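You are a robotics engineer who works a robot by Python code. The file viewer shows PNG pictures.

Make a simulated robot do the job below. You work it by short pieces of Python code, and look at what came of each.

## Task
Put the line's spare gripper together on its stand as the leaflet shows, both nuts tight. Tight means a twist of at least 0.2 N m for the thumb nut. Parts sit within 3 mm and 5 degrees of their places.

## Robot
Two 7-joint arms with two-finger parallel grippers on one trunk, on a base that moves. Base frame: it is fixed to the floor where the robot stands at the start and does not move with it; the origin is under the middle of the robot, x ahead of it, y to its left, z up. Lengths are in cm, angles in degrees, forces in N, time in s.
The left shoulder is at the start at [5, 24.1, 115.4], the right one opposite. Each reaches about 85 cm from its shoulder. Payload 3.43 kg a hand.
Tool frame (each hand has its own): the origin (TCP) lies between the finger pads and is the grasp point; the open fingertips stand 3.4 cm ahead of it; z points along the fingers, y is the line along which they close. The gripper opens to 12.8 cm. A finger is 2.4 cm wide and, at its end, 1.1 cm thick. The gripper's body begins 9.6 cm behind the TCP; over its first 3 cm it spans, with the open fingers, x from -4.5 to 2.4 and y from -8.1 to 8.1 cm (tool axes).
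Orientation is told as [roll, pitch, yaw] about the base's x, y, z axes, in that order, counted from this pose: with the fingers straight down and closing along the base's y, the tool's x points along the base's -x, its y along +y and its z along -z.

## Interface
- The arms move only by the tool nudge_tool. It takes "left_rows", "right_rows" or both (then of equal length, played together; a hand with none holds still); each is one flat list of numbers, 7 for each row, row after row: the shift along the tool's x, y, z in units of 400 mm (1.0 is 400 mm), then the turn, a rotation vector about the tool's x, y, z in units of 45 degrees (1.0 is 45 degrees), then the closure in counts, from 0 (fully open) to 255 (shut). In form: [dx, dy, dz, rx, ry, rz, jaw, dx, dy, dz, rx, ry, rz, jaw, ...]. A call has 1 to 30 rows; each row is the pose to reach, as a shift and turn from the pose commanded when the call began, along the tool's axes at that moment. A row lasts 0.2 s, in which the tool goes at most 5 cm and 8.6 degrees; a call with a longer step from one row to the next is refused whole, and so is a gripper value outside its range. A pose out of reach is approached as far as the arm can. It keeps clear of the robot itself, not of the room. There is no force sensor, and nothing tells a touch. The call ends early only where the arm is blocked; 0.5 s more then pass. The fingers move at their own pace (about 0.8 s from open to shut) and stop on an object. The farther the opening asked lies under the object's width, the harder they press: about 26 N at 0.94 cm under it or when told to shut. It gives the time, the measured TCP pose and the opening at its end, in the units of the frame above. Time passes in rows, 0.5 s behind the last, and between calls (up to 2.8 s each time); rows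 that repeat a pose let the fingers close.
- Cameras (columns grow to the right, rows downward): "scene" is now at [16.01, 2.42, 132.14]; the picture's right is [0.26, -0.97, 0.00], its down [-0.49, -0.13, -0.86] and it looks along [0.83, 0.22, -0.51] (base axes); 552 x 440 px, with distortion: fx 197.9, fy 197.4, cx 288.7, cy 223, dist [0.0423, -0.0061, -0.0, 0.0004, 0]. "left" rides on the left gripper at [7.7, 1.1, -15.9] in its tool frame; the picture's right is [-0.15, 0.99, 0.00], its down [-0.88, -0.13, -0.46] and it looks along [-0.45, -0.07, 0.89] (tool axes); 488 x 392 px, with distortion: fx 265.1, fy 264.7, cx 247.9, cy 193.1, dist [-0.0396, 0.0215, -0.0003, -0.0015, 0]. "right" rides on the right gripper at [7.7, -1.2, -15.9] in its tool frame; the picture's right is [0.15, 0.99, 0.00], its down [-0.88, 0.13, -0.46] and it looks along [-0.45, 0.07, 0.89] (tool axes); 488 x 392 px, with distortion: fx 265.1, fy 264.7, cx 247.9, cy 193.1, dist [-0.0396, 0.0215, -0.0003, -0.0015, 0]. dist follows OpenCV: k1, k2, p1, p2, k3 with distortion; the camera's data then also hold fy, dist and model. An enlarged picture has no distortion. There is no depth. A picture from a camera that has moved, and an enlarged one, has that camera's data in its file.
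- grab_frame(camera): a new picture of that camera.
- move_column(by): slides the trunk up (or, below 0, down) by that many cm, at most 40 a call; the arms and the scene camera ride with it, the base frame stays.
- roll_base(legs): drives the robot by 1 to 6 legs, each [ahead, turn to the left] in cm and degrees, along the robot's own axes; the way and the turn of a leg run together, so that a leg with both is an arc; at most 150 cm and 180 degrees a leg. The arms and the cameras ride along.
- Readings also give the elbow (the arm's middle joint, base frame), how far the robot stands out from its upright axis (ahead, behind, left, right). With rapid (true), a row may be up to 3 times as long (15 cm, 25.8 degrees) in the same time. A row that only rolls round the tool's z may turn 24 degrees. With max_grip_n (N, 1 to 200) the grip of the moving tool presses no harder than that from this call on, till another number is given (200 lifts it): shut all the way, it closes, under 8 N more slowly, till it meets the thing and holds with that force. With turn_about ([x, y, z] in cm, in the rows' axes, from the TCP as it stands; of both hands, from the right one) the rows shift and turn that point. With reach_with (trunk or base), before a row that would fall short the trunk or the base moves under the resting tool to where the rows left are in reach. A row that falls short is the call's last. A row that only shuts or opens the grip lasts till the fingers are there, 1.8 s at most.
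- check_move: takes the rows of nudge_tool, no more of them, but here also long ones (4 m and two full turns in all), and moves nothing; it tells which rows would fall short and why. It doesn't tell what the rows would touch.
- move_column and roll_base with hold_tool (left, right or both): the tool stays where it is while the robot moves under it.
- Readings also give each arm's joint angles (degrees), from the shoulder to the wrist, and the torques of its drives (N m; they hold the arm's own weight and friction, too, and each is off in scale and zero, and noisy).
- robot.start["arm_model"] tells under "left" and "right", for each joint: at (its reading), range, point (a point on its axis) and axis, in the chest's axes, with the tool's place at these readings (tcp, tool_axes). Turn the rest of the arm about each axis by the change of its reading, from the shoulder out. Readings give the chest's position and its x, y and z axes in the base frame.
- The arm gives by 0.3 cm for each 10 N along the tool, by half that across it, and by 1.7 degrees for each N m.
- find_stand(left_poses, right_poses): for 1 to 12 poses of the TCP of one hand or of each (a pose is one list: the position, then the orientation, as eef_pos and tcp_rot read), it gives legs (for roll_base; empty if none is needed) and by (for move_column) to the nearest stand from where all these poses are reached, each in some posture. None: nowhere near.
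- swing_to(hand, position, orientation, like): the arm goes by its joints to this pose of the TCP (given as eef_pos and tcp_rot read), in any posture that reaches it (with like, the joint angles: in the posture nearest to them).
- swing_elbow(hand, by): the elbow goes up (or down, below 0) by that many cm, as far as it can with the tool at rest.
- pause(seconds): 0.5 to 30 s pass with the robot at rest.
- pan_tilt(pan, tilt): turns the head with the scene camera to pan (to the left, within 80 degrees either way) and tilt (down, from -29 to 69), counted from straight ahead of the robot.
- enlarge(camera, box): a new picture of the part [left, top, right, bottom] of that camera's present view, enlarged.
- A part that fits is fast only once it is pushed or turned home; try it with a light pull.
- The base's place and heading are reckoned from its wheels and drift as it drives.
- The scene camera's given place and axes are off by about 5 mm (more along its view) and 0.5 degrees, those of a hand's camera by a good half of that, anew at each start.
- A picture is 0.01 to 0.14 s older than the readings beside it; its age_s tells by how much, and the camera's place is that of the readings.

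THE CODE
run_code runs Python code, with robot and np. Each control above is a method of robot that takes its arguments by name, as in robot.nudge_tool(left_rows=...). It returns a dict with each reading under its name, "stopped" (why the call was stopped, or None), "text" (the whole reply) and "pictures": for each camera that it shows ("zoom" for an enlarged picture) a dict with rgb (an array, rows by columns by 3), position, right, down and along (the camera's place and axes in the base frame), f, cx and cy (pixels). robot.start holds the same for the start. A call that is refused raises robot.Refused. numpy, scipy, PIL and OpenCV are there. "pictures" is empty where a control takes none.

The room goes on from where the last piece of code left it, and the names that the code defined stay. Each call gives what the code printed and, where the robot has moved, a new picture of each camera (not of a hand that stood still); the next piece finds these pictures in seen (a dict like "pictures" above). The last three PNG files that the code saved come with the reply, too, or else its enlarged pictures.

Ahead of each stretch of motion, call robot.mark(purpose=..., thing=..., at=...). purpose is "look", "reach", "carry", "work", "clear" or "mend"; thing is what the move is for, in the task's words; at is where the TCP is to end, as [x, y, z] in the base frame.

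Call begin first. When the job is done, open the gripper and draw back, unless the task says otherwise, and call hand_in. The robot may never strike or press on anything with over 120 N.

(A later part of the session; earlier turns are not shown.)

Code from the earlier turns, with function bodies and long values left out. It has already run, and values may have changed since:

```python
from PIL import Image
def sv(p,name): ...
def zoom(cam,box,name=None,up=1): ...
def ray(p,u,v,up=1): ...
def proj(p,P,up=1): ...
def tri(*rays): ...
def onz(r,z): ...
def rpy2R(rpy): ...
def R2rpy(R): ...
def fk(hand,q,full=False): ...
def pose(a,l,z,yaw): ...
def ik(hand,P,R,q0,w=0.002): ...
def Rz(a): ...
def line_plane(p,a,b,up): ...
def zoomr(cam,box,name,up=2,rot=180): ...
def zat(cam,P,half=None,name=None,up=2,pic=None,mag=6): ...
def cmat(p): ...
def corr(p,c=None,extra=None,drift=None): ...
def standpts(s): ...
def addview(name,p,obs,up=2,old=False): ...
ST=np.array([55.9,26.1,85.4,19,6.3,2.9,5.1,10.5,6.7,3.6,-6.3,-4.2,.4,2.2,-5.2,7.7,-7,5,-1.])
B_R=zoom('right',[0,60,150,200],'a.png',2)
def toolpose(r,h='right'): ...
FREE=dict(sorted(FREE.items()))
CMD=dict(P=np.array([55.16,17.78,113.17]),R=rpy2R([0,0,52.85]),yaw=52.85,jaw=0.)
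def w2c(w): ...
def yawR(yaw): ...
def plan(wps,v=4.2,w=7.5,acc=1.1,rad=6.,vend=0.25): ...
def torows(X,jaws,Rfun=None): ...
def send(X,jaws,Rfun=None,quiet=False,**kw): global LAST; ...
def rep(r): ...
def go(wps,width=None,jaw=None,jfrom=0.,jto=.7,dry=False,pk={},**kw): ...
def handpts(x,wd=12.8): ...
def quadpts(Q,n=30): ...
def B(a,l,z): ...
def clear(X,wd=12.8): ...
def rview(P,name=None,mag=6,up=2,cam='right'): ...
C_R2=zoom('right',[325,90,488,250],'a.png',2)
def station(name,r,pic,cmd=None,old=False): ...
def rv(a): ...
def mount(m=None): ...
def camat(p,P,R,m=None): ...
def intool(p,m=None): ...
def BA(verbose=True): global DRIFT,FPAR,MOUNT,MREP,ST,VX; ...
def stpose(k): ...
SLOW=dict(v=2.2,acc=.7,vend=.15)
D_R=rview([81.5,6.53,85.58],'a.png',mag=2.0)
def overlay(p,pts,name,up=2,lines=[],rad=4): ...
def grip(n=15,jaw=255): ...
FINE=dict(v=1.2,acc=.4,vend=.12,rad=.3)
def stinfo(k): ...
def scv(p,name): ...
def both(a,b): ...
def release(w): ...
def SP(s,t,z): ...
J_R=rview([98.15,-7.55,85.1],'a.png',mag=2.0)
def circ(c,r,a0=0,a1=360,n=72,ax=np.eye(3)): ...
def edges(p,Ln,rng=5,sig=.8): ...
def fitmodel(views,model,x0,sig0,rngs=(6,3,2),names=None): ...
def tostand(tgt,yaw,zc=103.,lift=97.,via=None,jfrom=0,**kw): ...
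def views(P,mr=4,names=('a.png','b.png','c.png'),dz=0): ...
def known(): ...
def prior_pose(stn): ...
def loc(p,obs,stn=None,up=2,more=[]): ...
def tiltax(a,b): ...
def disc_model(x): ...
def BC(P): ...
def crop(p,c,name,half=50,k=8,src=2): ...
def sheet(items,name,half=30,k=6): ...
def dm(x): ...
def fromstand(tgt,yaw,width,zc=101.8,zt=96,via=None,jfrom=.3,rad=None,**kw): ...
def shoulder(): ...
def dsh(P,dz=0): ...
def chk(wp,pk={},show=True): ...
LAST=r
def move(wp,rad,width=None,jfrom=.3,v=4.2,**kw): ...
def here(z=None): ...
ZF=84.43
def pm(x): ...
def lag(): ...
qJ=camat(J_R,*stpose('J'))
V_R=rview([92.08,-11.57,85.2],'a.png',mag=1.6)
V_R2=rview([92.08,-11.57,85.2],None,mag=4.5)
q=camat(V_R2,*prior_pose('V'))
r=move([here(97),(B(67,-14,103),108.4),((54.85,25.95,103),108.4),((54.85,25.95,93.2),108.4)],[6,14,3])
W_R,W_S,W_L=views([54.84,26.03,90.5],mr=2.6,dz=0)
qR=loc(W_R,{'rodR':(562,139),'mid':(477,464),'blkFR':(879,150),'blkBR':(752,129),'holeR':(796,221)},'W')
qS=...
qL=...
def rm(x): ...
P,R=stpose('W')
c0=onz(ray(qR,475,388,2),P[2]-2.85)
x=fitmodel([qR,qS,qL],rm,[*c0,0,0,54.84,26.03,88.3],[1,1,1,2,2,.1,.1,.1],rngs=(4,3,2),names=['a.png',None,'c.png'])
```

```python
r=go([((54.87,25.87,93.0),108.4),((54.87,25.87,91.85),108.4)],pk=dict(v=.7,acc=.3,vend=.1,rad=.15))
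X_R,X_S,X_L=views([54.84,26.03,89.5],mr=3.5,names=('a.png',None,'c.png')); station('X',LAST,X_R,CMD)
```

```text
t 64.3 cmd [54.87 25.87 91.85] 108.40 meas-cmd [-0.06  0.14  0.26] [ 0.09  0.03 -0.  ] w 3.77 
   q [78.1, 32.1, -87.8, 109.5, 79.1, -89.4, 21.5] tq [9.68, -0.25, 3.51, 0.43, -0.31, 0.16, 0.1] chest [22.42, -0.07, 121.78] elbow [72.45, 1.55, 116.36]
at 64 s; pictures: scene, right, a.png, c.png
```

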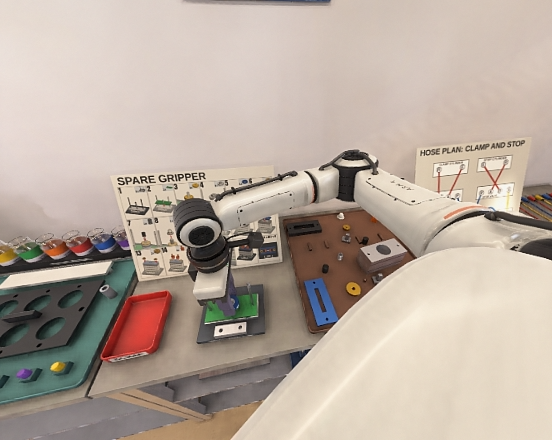

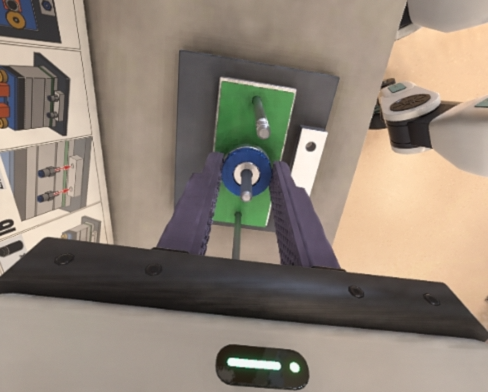

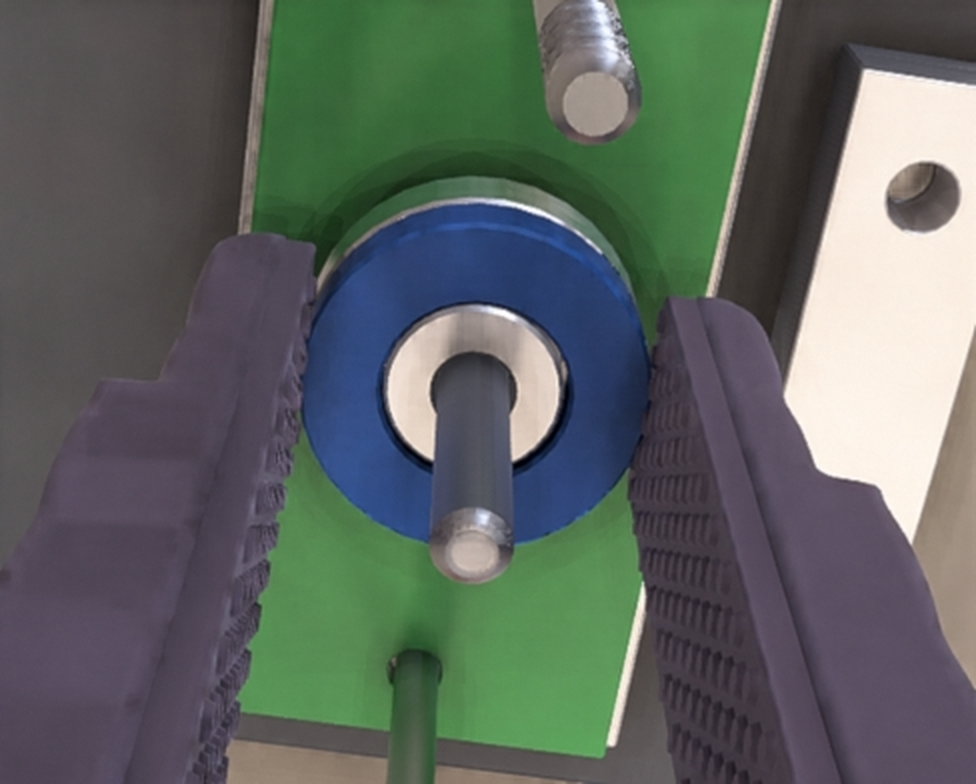

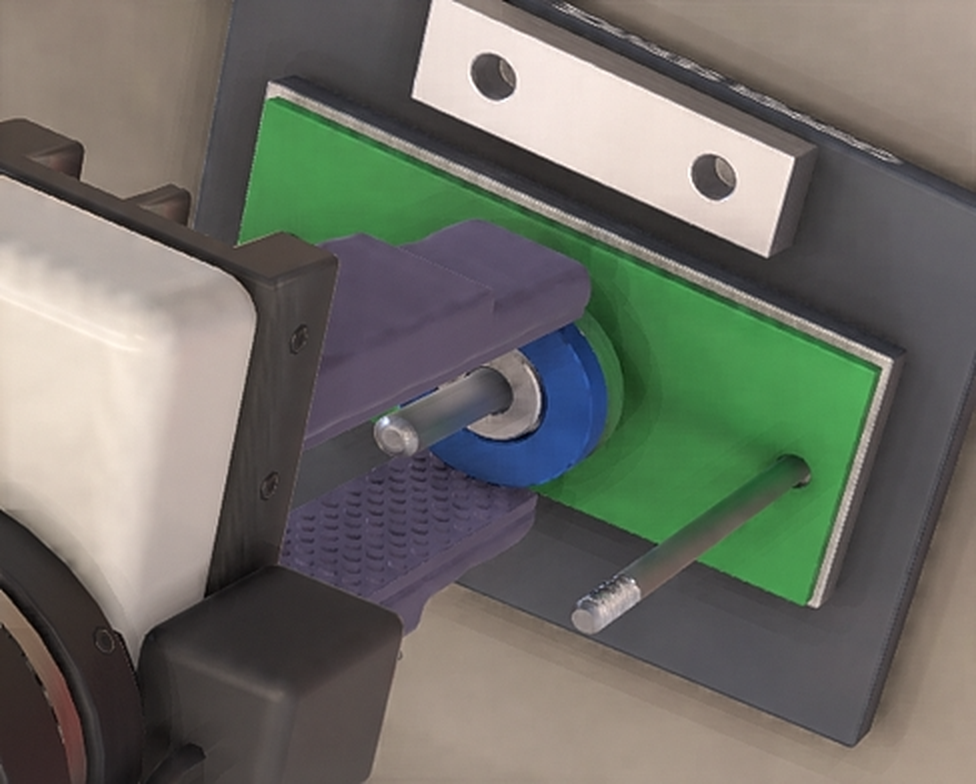

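```python
robot.mark(purpose='clear',thing='blue ring (step 5)',at=[54.8,26,101])
r=release(4.9)
robot.mark(purpose='reach',thing='brass disc (step 6)',at=[66.9,-4.7,87.95])
r=move([here(102.5),(B(62.5,-8,101),108.4),(B(62.3,-24,94),108.4),((66.95,-4.8,90.8),108.4)],[4,8,4],width=5.0)
Y_R=rview([66.91,-4.71,85.2],'a.png',mag=1.4); station('Y',LAST,Y_R,CMD)
Y_R2=rview([66.91,-4.71,85.2],None,mag=4.5)
Y_S=rview([54.84,26.03,89],'b.png',cam='scene',mag=6)
q=camat(Y_R2,*prior_pose('Y'))
x=fitmodel([q],lambda x:[[circ([x[0],x[1],85.17],x[2],n=60),circ([x[0],x[1],85.17],x[3],n=40)]],[66.91,-4.71,1.93,.45],[1,1,1,1],rngs=(8,4,2),names=['c.png']); print(prior_pose('Y')[0])
```

```text
rows 15 leaflet 11.8 dmin 23.9 dmax 38.4 every row is in reach
t 68.6 cmd [66.95 -4.8  90.8 ] 108.40 meas-cmd [ 0.1   0.16 -0.11] [ 0.28 -0.22  0.1 ] w 4.95 
   q [68.9, 104.4, -91.3, 141.1, 75.8, -72.1, -16.8] tq [1.91, 2.28, 3.48, 1.02, -0.12, -0.01, 0.16] chest [22.48, -0.09, 121.78] elbow [65.81, -33.34, 123.91]
fit [66.94 -4.63  1.91  0.48] med px 0.08 n 89
[67.   -4.68 90.76]
at 69 s; pictures: scene, right, a.png, b.png, c.png
```

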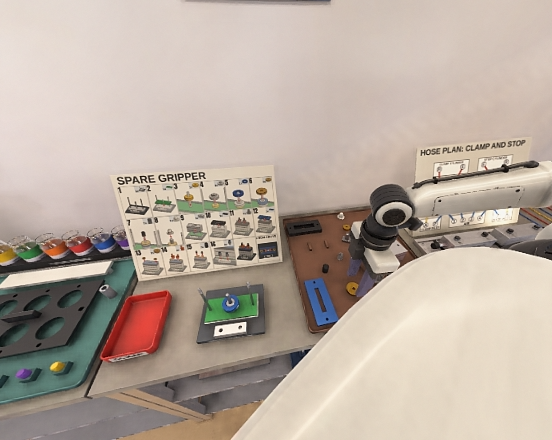

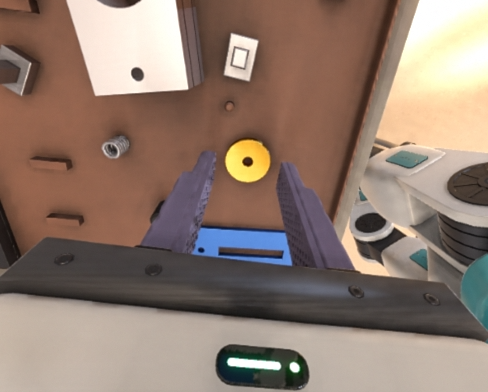

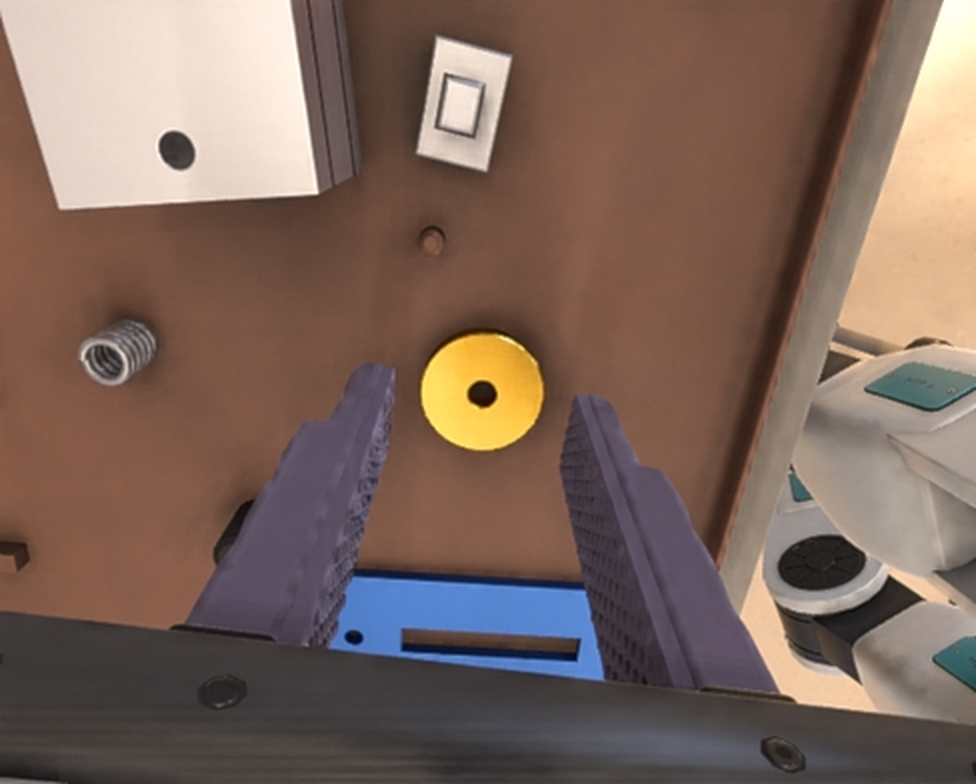

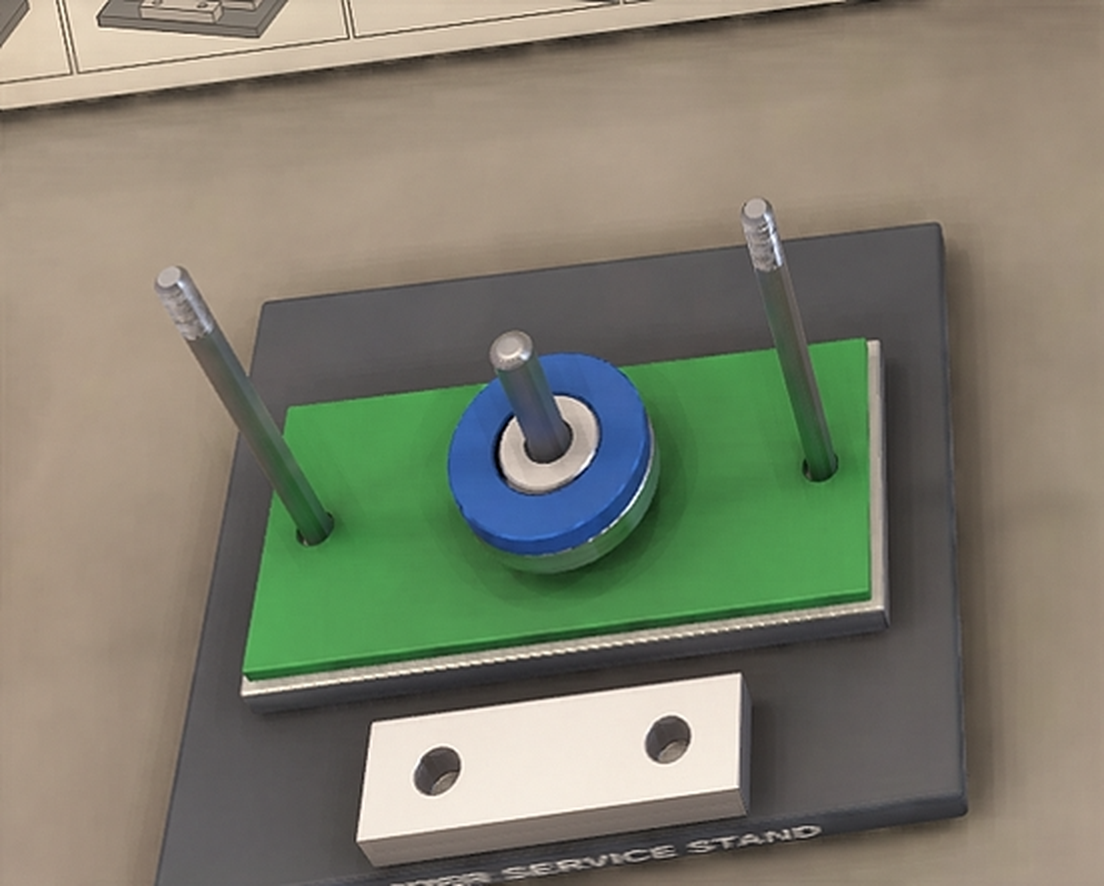

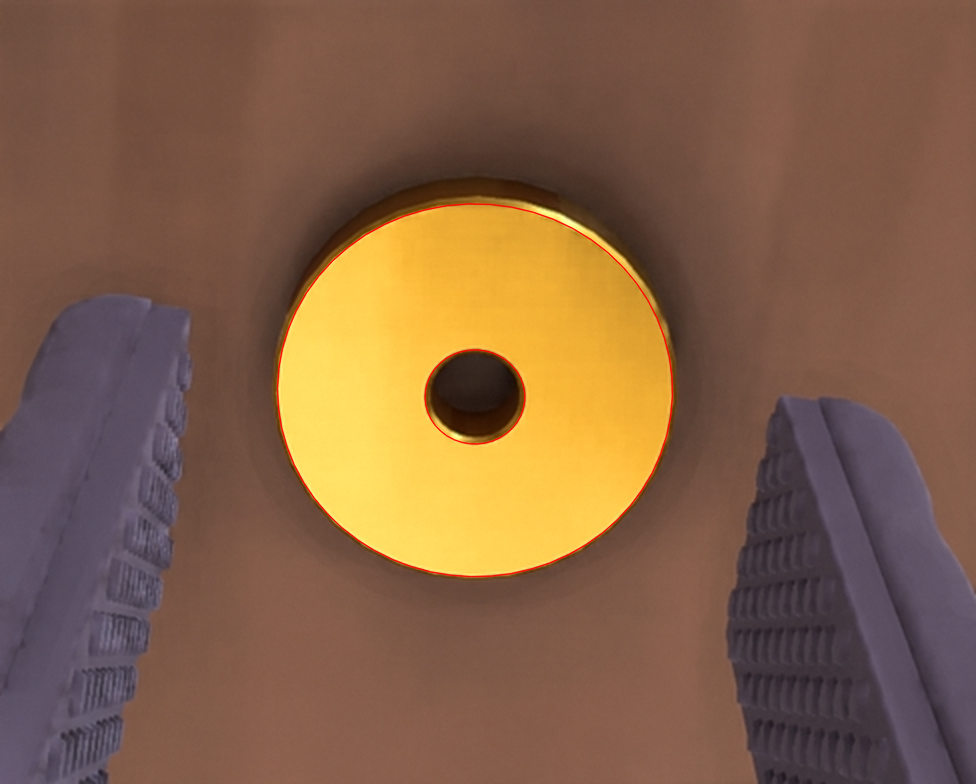

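```python
Y_sl=rview(B(63.4,-34.2,86),None,mag=6); Y_sp=rview([77,-1,85.6],None,mag=6); Y_sl1=rview(B(79.7,-31,86),None,mag=5)
r=go([((66.89,-4.76,87.98),108.4)],pk=SLOW,quiet=True)
r=grip(12); assert 3.6<r['right_gripper_width']<4.1
robot.mark(purpose='carry',thing='brass disc (step 6)',at=[54.84,26.03,92.7])
r=move([here(93),(B(63,-8,102.5),108.4),((54.85,25.95,103),108.4),((54.85,25.95,97.3),108.4)],[3,8,3])
W_R,W_S,W_L=views([54.84,26.03,94],mr=2.6,dz=-2); station('W',LAST,W_R,CMD)
```

```text
t 70.9 cmd [66.89 -4.76 87.98] 108.40 meas-cmd [ 0.   -0.01  0.02] [ 0.28 -0.22  0.1 ] w 3.84 
   q [65.6, 101.6, -94.8, 139.1, 70.4, -67.6, -14.5] tq [2.66, 2.84, 3.4, 1.33, 0.06, -0.02, 0.15] chest [22.48, -0.09, 121.78] elbow [67.02, -32.3, 123.21]
rows 14 leaflet 14.4 dmin 23.5 dmax 38.0 every row is in reach
t 74.1 cmd [54.85 25.95 97.3 ] 108.40 meas-cmd [-0.08  0.16  0.11] [-0.03  0.09  0.2 ] w 3.84 
   q [83.0, 32.0, -83.7, 110.5, 85.4, -94.5, 22.4] tq [12.34, 0.72, 5.16, 0.73, -0.06, 0.01, 0.14] chest [22.38, -0.04, 121.92] elbow [72.84, 2.21, 119.08]
at 74 s; pictures: scene, right, a.png, b.png, c.png
```

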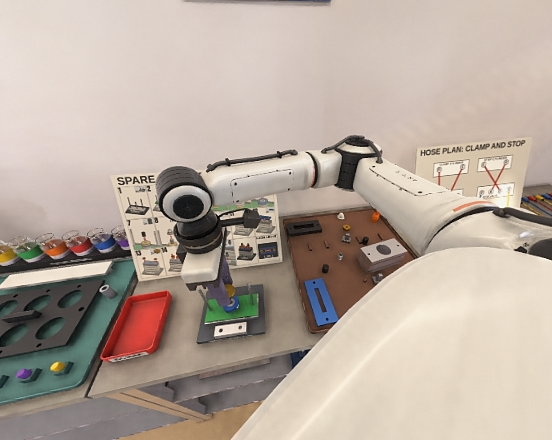

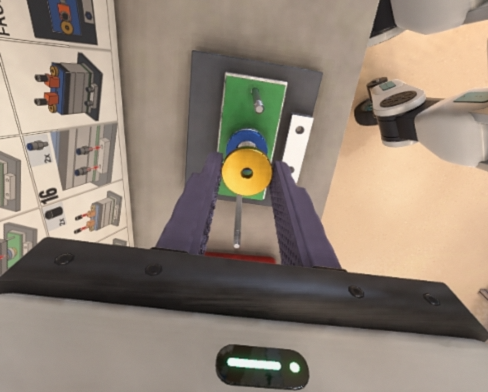

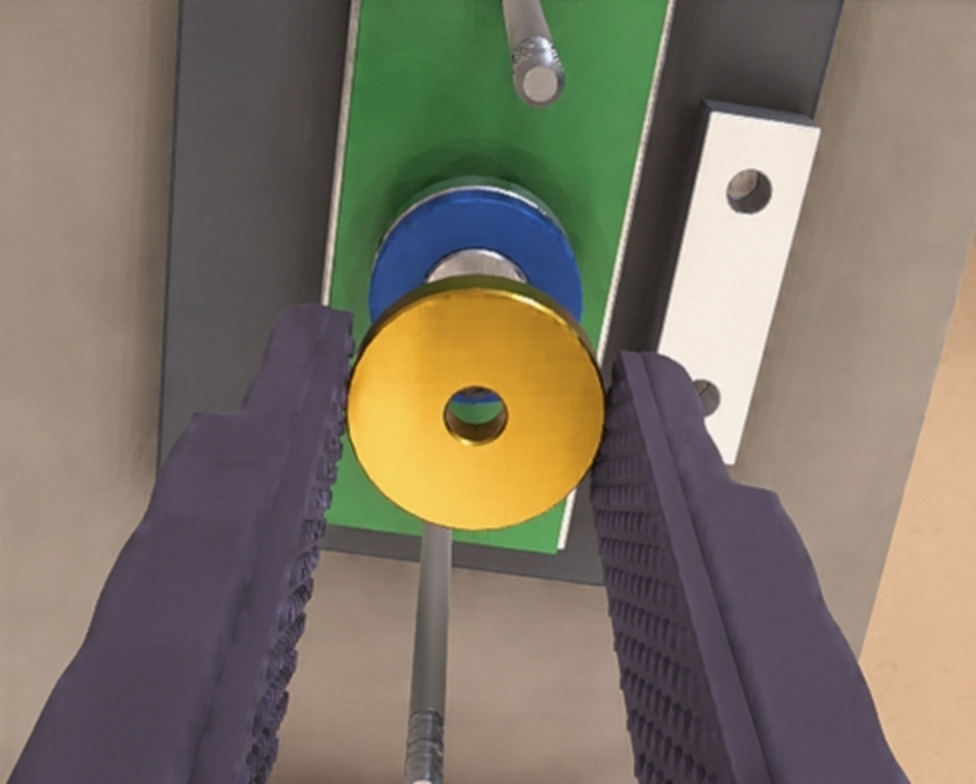

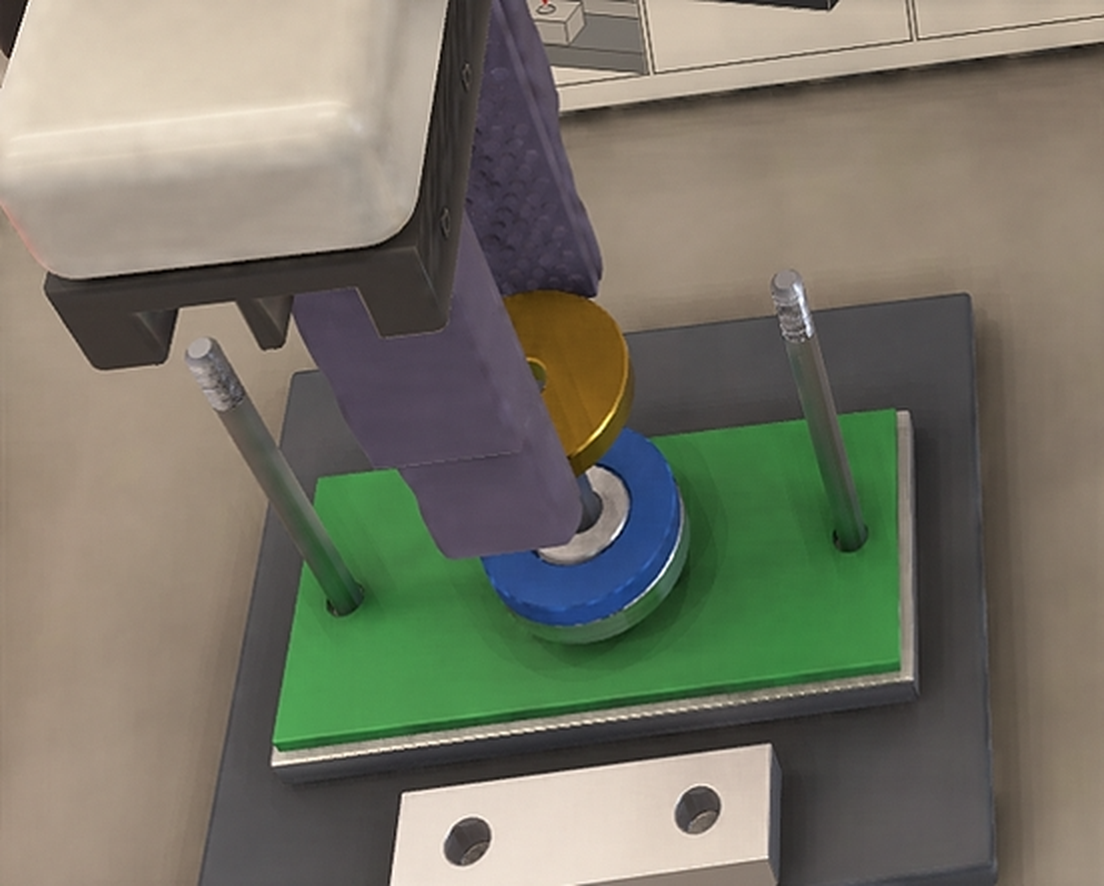

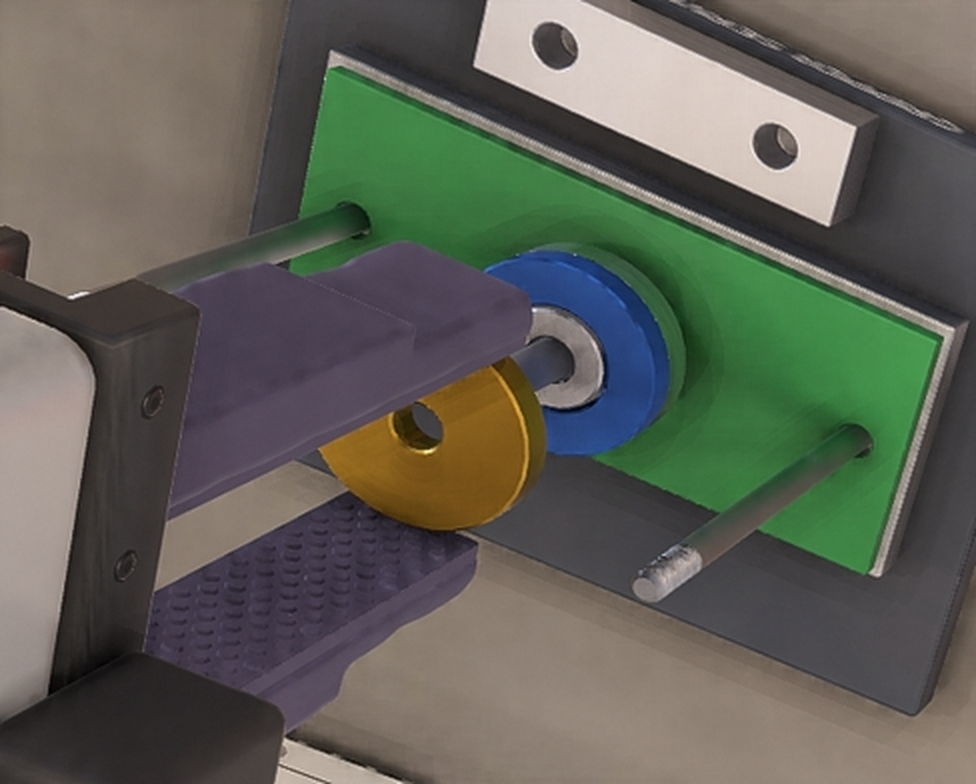

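```python
qR=loc(W_R,{'rodR':(539,83),'blkFR':(820,127),'blkBR':(710,111),'holeR':(749,190),'blkFL':(733,463)},'W')
qS=loc(W_S,{'rodR':(786,279),'rodL':(201,348),'plFL':(271,766),'plBR':(909,411),'plFR':(913,679),'blkBL':(402,793),'blkBR':(771,744),'holeR':(698,810),'holeL':(467,841)})
qL=loc(W_L,{'rodL':(646,586),'blkBL':(830,226),'blkFL':(857,128),'holeL':(775,146),'blkBR':(473,67),'holeR':(555,45),'plFR':(330,52)})
def dm(x):
    A=tiltax(x[3],x[4]); c=x[:3]; b=c-A[:,2]*.68
    return [[circ(c,1.91,n=60,ax=A),circ(c,.48,n=30,ax=A)],[circ(c,1.92,-100,20,n=20,ax=A)],[circ(c,1.92,0,150,n=30,ax=A),circ(b,1.95,110,170,n=16,ax=A)]]
P,R=stpose('W'); c0=tri(ray(qR,476,415,2),ray(qL,418,427,2))[0]; print(c0)
x=fitmodel([qR,qS,qL],dm,[*c0,0,0],[1,1,1,2,2],rngs=(4,3,2))
print('offset',x[:3]-standpts(ST)['mid'],'in tool',R.T@(x[:3]-P))
```

```text
right loc [ 0.   -0.07 -0.01  0.05  0.01 -0.07] res [ 0.1 -0.4 -0.1  0.4  0.5 -0.2 -0.2  0.3 -0.3  0. ]
W true [54.77 26.1  97.38] true-cmd [-0.08  0.15  0.08] [0.02 0.08 0.07]
scene loc [-0.03  0.03 -0.03  0.07 -0.01 -0.03] res [-0.   0.4 -0.6  0.  -0.2 -0.8 -0.2  0.2  0.3  0.   0.1  0.1  0.1 -0.2  0.1 -0.1  0.4  0.2]
left loc [-0.    0.07  0.03 -0.01  0.06  0.11] res [-0.   0.6 -0.5  0.  -0.3 -0.4  0.   0.1  0.3 -0.4  0.1  0.6  0.4 -0.5]
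[54.8  26.06 94.56]
fit [54.8  26.07 94.57 -0.56  0.05] med px 0.24 n 130
offset [-0.05  0.04  1.5 ] in tool [ 0.04 -0.02  2.82]
at 74 s; pictures: none, as the robot has not moved
```

```python
r=go([((54.88,25.92,96.9),108.4),((54.88,25.92,95.4),108.4)],pk=FINE); assert lag()<.35
r=go([((54.87,25.93,92.66),108.4)],pk=dict(v=1.2,acc=.4,vend=.12))
X_R,X_S,X_L=views([54.84,26.03,90],mr=3.5,names=('a.png',None,'c.png')); station('X',LAST,X_R,CMD)
Image.fromarray(np.hstack([Y_sp['rgb'],Y_sl['rgb']])).resize((1464,588),Image.LANCZOS).save('b.png')
```

```text
t 75.1 cmd [54.88 25.92 95.4 ] 108.40 meas-cmd [-0.07  0.15  0.06] [-0.03  0.09  0.2 ] w 3.84 
   q [81.0, 32.1, -84.9, 110.3, 83.0, -92.8, 22.0] tq [12.55, 0.13, 5.53, 0.49, 0.01, 0.02, 0.13] chest [22.38, -0.05, 121.92] elbow [72.88, 1.99, 117.6]
t 76.4 cmd [54.87 25.93 92.66] 108.40 meas-cmd [-0.14  0.12  0.35] [ 0.13 -0.06  0.1 ] w 3.84 
   q [78.3, 32.0, -86.6, 109.6, 79.7, -90.6, 21.6] tq [10.36, -0.02, 3.83, 0.49, 0.04, 0.11, 0.15] chest [22.34, -0.09, 121.94] elbow [72.68, 2.12, 116.6]
at 76 s; pictures: scene, right, a.png, c.png, b.png
```

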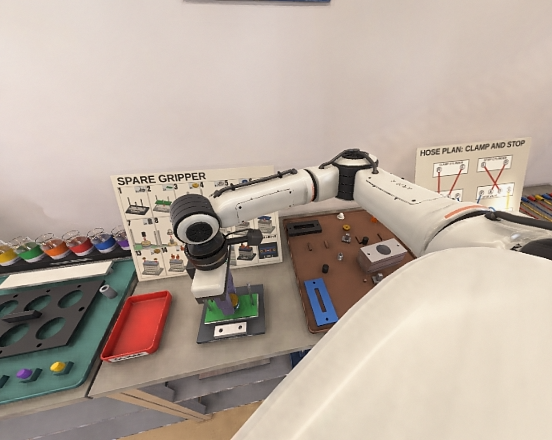

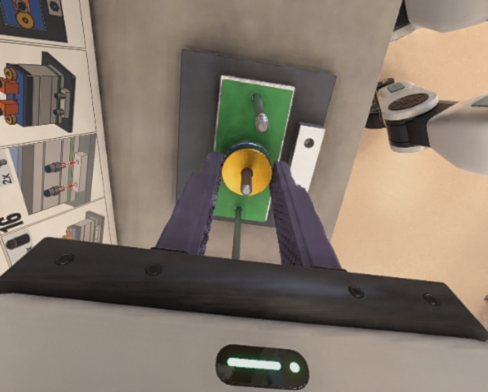

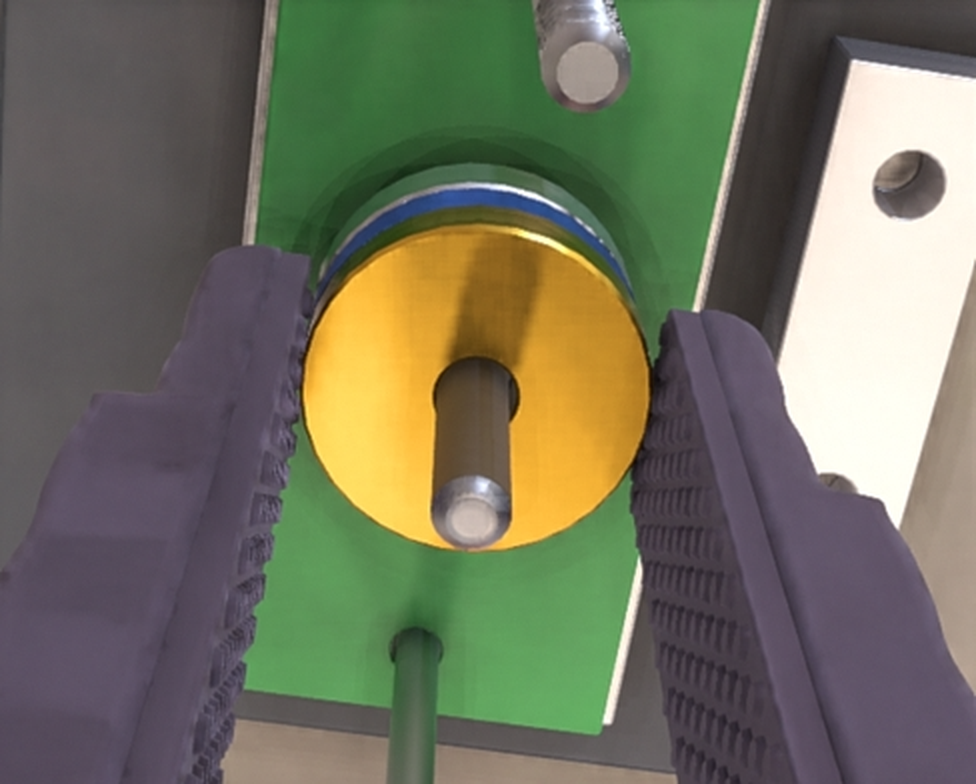

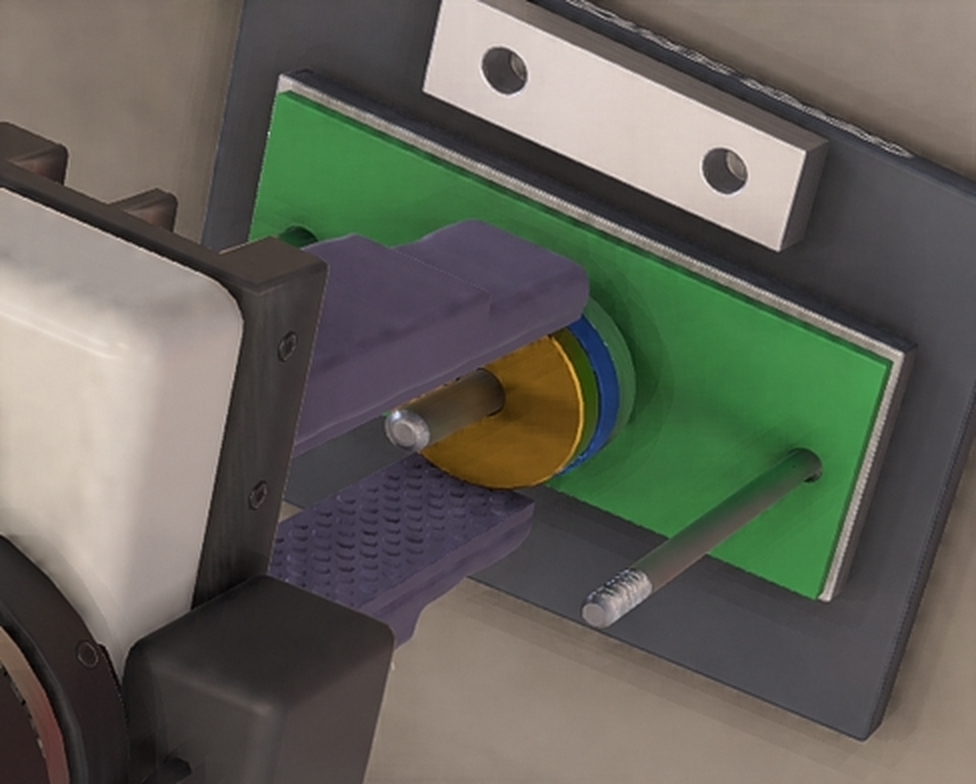

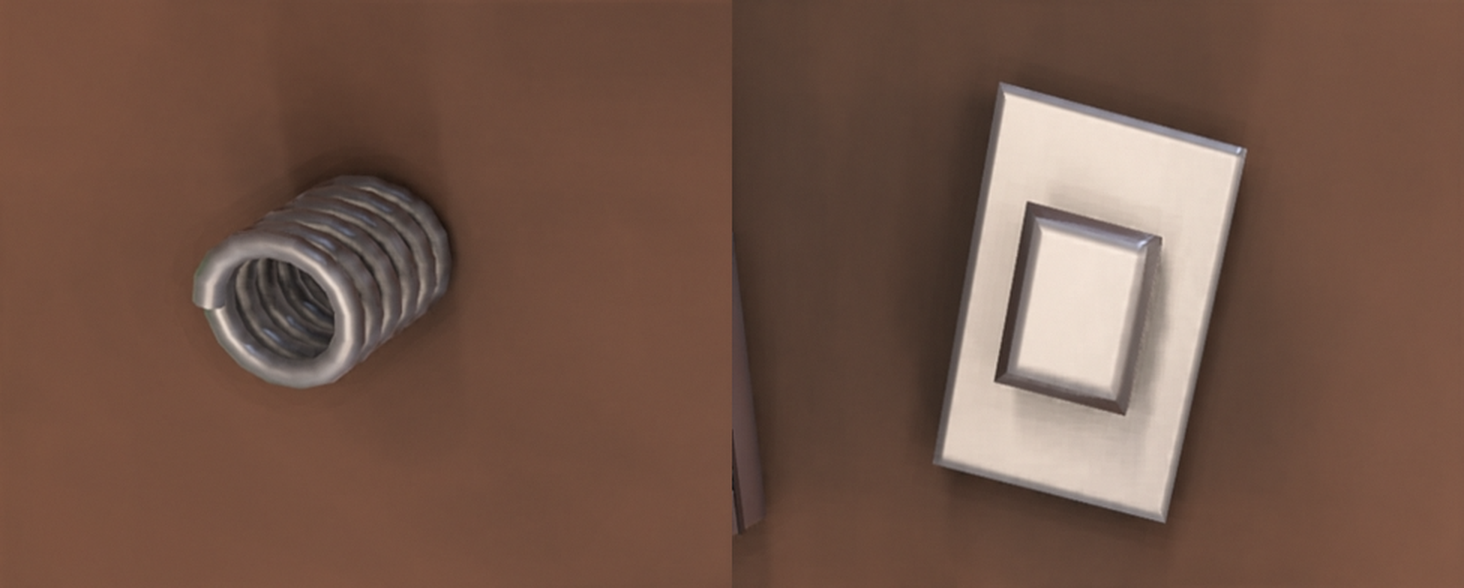

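```python
sp_top,e=tri(ray(camat(Y_sp,*prior_pose('Y')),279,310,1.5),ray(camat(C_R2,*stpose('C')),179,72,2),ray(camat(D_R,*stpose('D')),918,166,2),ray(camat(B_R,*stpose('A')),329,81,2)); print(sp_top,e)
robot.mark(purpose='clear',thing='brass disc (step 6)',at=[54.8,26,101])
r=release(4.9)
robot.mark(purpose='reach',thing='spring (step 7)',at=[77.0,-1.0,88.4])
r=move([here(102.5),(B(66,-12,101),108.4),((sp_top[0],sp_top[1]-.1,96),108.4),((sp_top[0],sp_top[1]-.1,91.5),108.4)],[4,8,4],width=2.8)
Y2_R=rview(sp_top,'a.png',mag=5); station('Y2',LAST,Y2_R,CMD); print(prior_pose('Y2')[0])
Y2_S=rview([54.84,26.03,89],'b.png',cam='scene',mag=6)
Y2_L=rview([54.84,26.03,89],'c.png',cam='left',mag=6)
Y2_sl1=rview(B(79.7,-31,86),None,mag=5)
```

```text
[77.34 -1.01 86.48] [0.047, 0.008, 0.022, 0.044]
rows 15 leaflet 12.1 dmin 30.3 dmax 38.3 every row is in reach
t 80.4 cmd [77.34 -1.11 91.5 ] 108.40 meas-cmd [-0.17 -0.   -0.08] [-0.09 -0.03  0.2 ] w 2.84 
   q [67.6, 93.7, -82.1, 118.7, 84.2, -76.8, -29.9] tq [5.01, 3.35, 4.75, 0.2, -0.04, 0.03, 0.08] chest [22.37, -0.05, 121.96] elbow [69.42, -29.16, 122.07]
[77.15 -1.09 91.43]
at 80 s; pictures: scene, right, a.png, b.png, c.png
```

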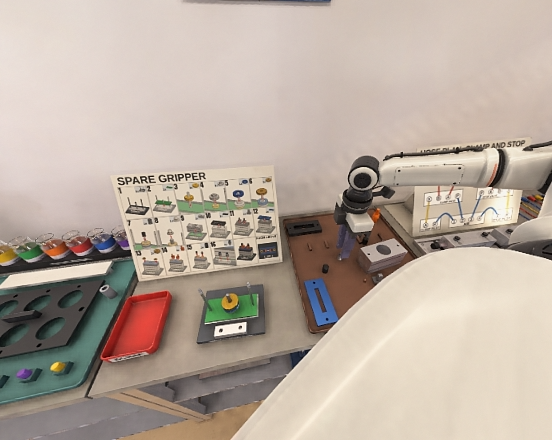

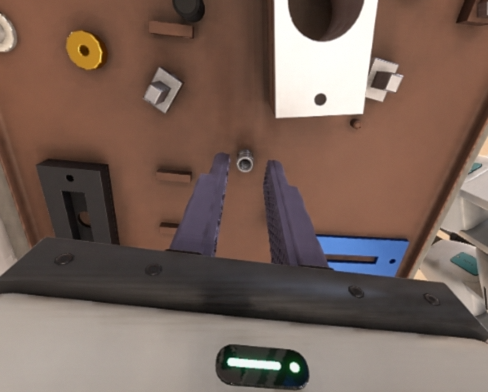

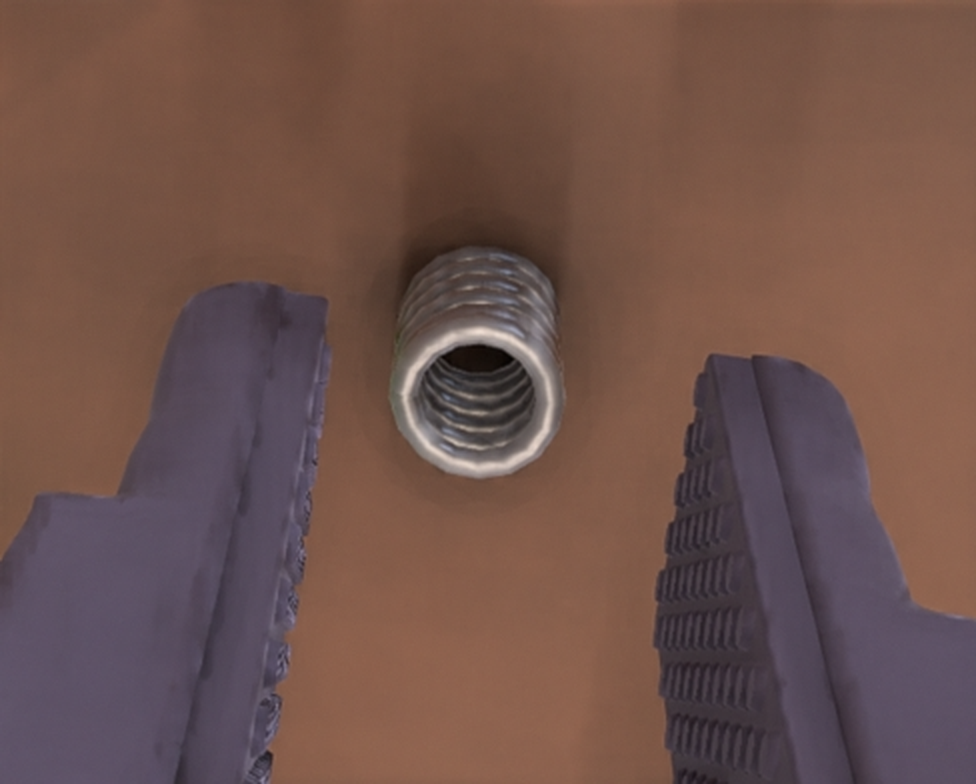

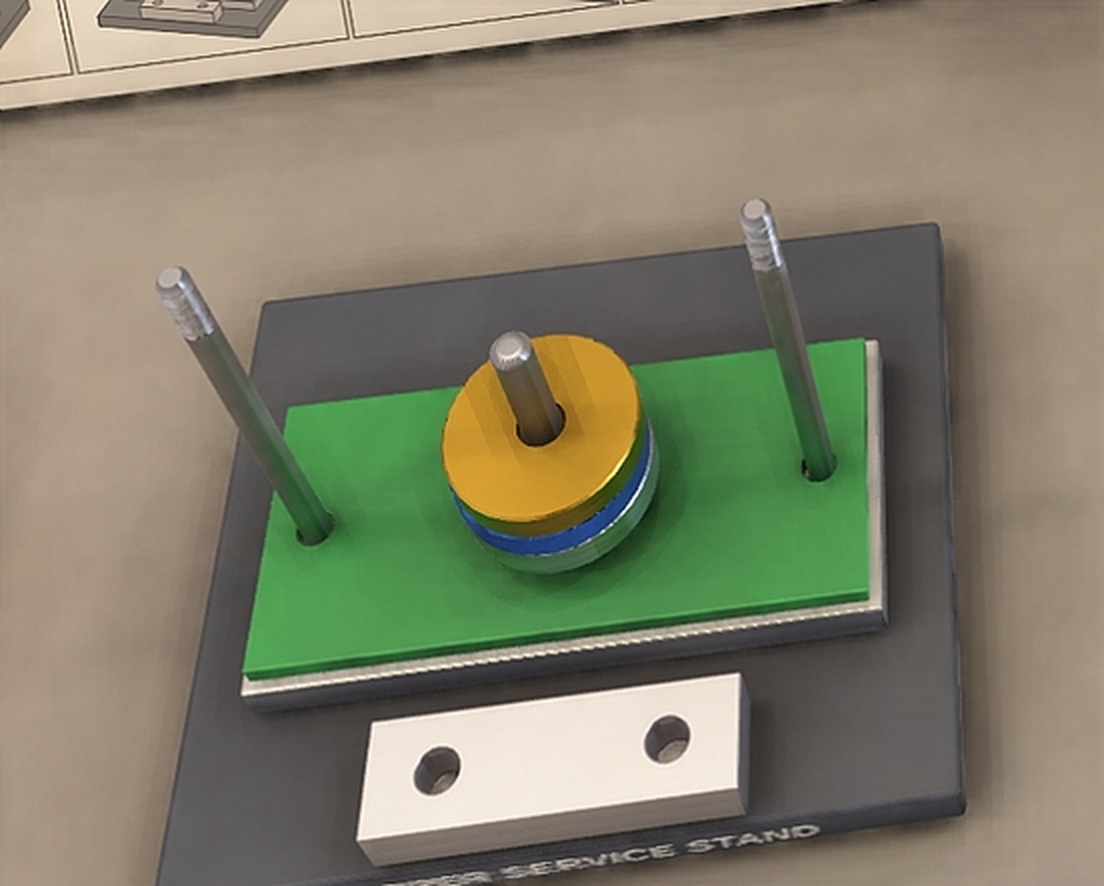

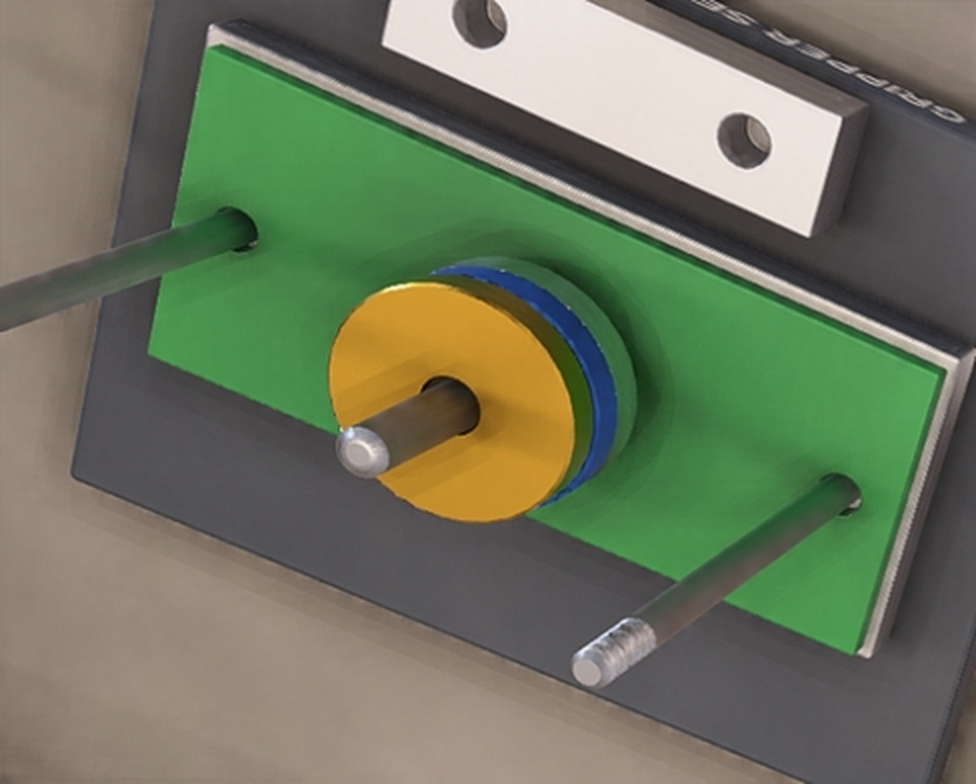

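```python
qS=loc(Y2_S,{'rodL':(171,276),'rodR':(755,208),'mid':(511,347),'blkBL':(371,722),'blkBR':(741,673),'blkFL':(357,839),'holeL':(437,771),'holeR':(667,739)})
qL=loc(Y2_L,{'rodL':(587,670),'mid':(361,453),'blkBL':(810,237),'blkFL':(842,119),'holeL':(744,140),'blkBR':(382,45)})
x=fitmodel([qS,qL],lambda x:[[circ(x[:3],1.92,n=50)]]*2,[54.84,26.03,90.],[1,1,1],rngs=(4,2)); ZDISC=x[2]
P,R=prior_pose('Y2'); c=onz(ray(camat(Y2_R,P,R),477,402,2),86.48); print(c,c-P)
t=CMD['P'][:2]+(c-P)[:2]
r=go([((t[0],t[1],88.35),108.4)],pk=SLOW,quiet=True)
r=grip(10); assert 1.1<r['right_gripper_width']<1.7
robot.mark(purpose='carry',thing='spring (step 7)',at=[54.84,26.03,93.9])
r=move([here(96),(B(66,-12,103),108.4),((54.87,25.93,103.5),108.4),((54.87,25.93,97.7),108.4)],[5,10,3])
W_R,W_S,W_L=views([54.84,26.03,95],mr=2.6,dz=-2); station('W',LAST,W_R,CMD)
```

```text
scene loc [-0.02  0.07  0.01  0.11 -0.04 -0.07] res [-0.5  0.2  0.4  0.3 -0.3  0.3  0.4 -0.1 -0.2 -0.2 -0.4  0.2  0.2 -0.5  0.4 -0.2]
left loc [0.06 0.05 0.03 0.   0.03 0.01] res [ 0.3  0.3 -0.2 -0.1 -0.6  0.  -0.1 -0.3  0.1  0.5  0.3 -0.3]
fit [54.79 26.01 90.15] med px 0.62 n 92
[77.28 -0.96 86.48] [ 0.13  0.13 -4.95]
t 82.9 cmd [77.47 -0.98 88.35] 108.40 meas-cmd [-0.08  0.19  0.03] [-0.09 -0.03 -0.1 ] w 1.47 
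   q [64.4, 91.4, -84.4, 116.4, 81.3, -72.0, -28.9] tq [5.46, 3.37, 4.84, 0.6, -0.01, -0.03, 0.13] chest [22.38, -0.05, 121.96] elbow [70.27, -28.4, 121.92]
rows 15 leaflet 12.9 dmin 30.5 dmax 38.0 every row is in reach
t 86.3 cmd [54.87 25.93 97.7 ] 108.40 meas-cmd [-0.14  0.09 -0.01] [-0.09 -0.03 -0.1 ] w 1.46 
   q [83.0, 32.0, -83.3, 110.6, 85.5, -94.9, 22.6] tq [12.0, 0.47, 5.17, 0.58, -0.07, -0.01, 0.1] chest [22.46, -0.09, 121.97] elbow [72.69, 2.02, 118.71]
at 86 s; pictures: scene, right, a.png, b.png, c.png
```

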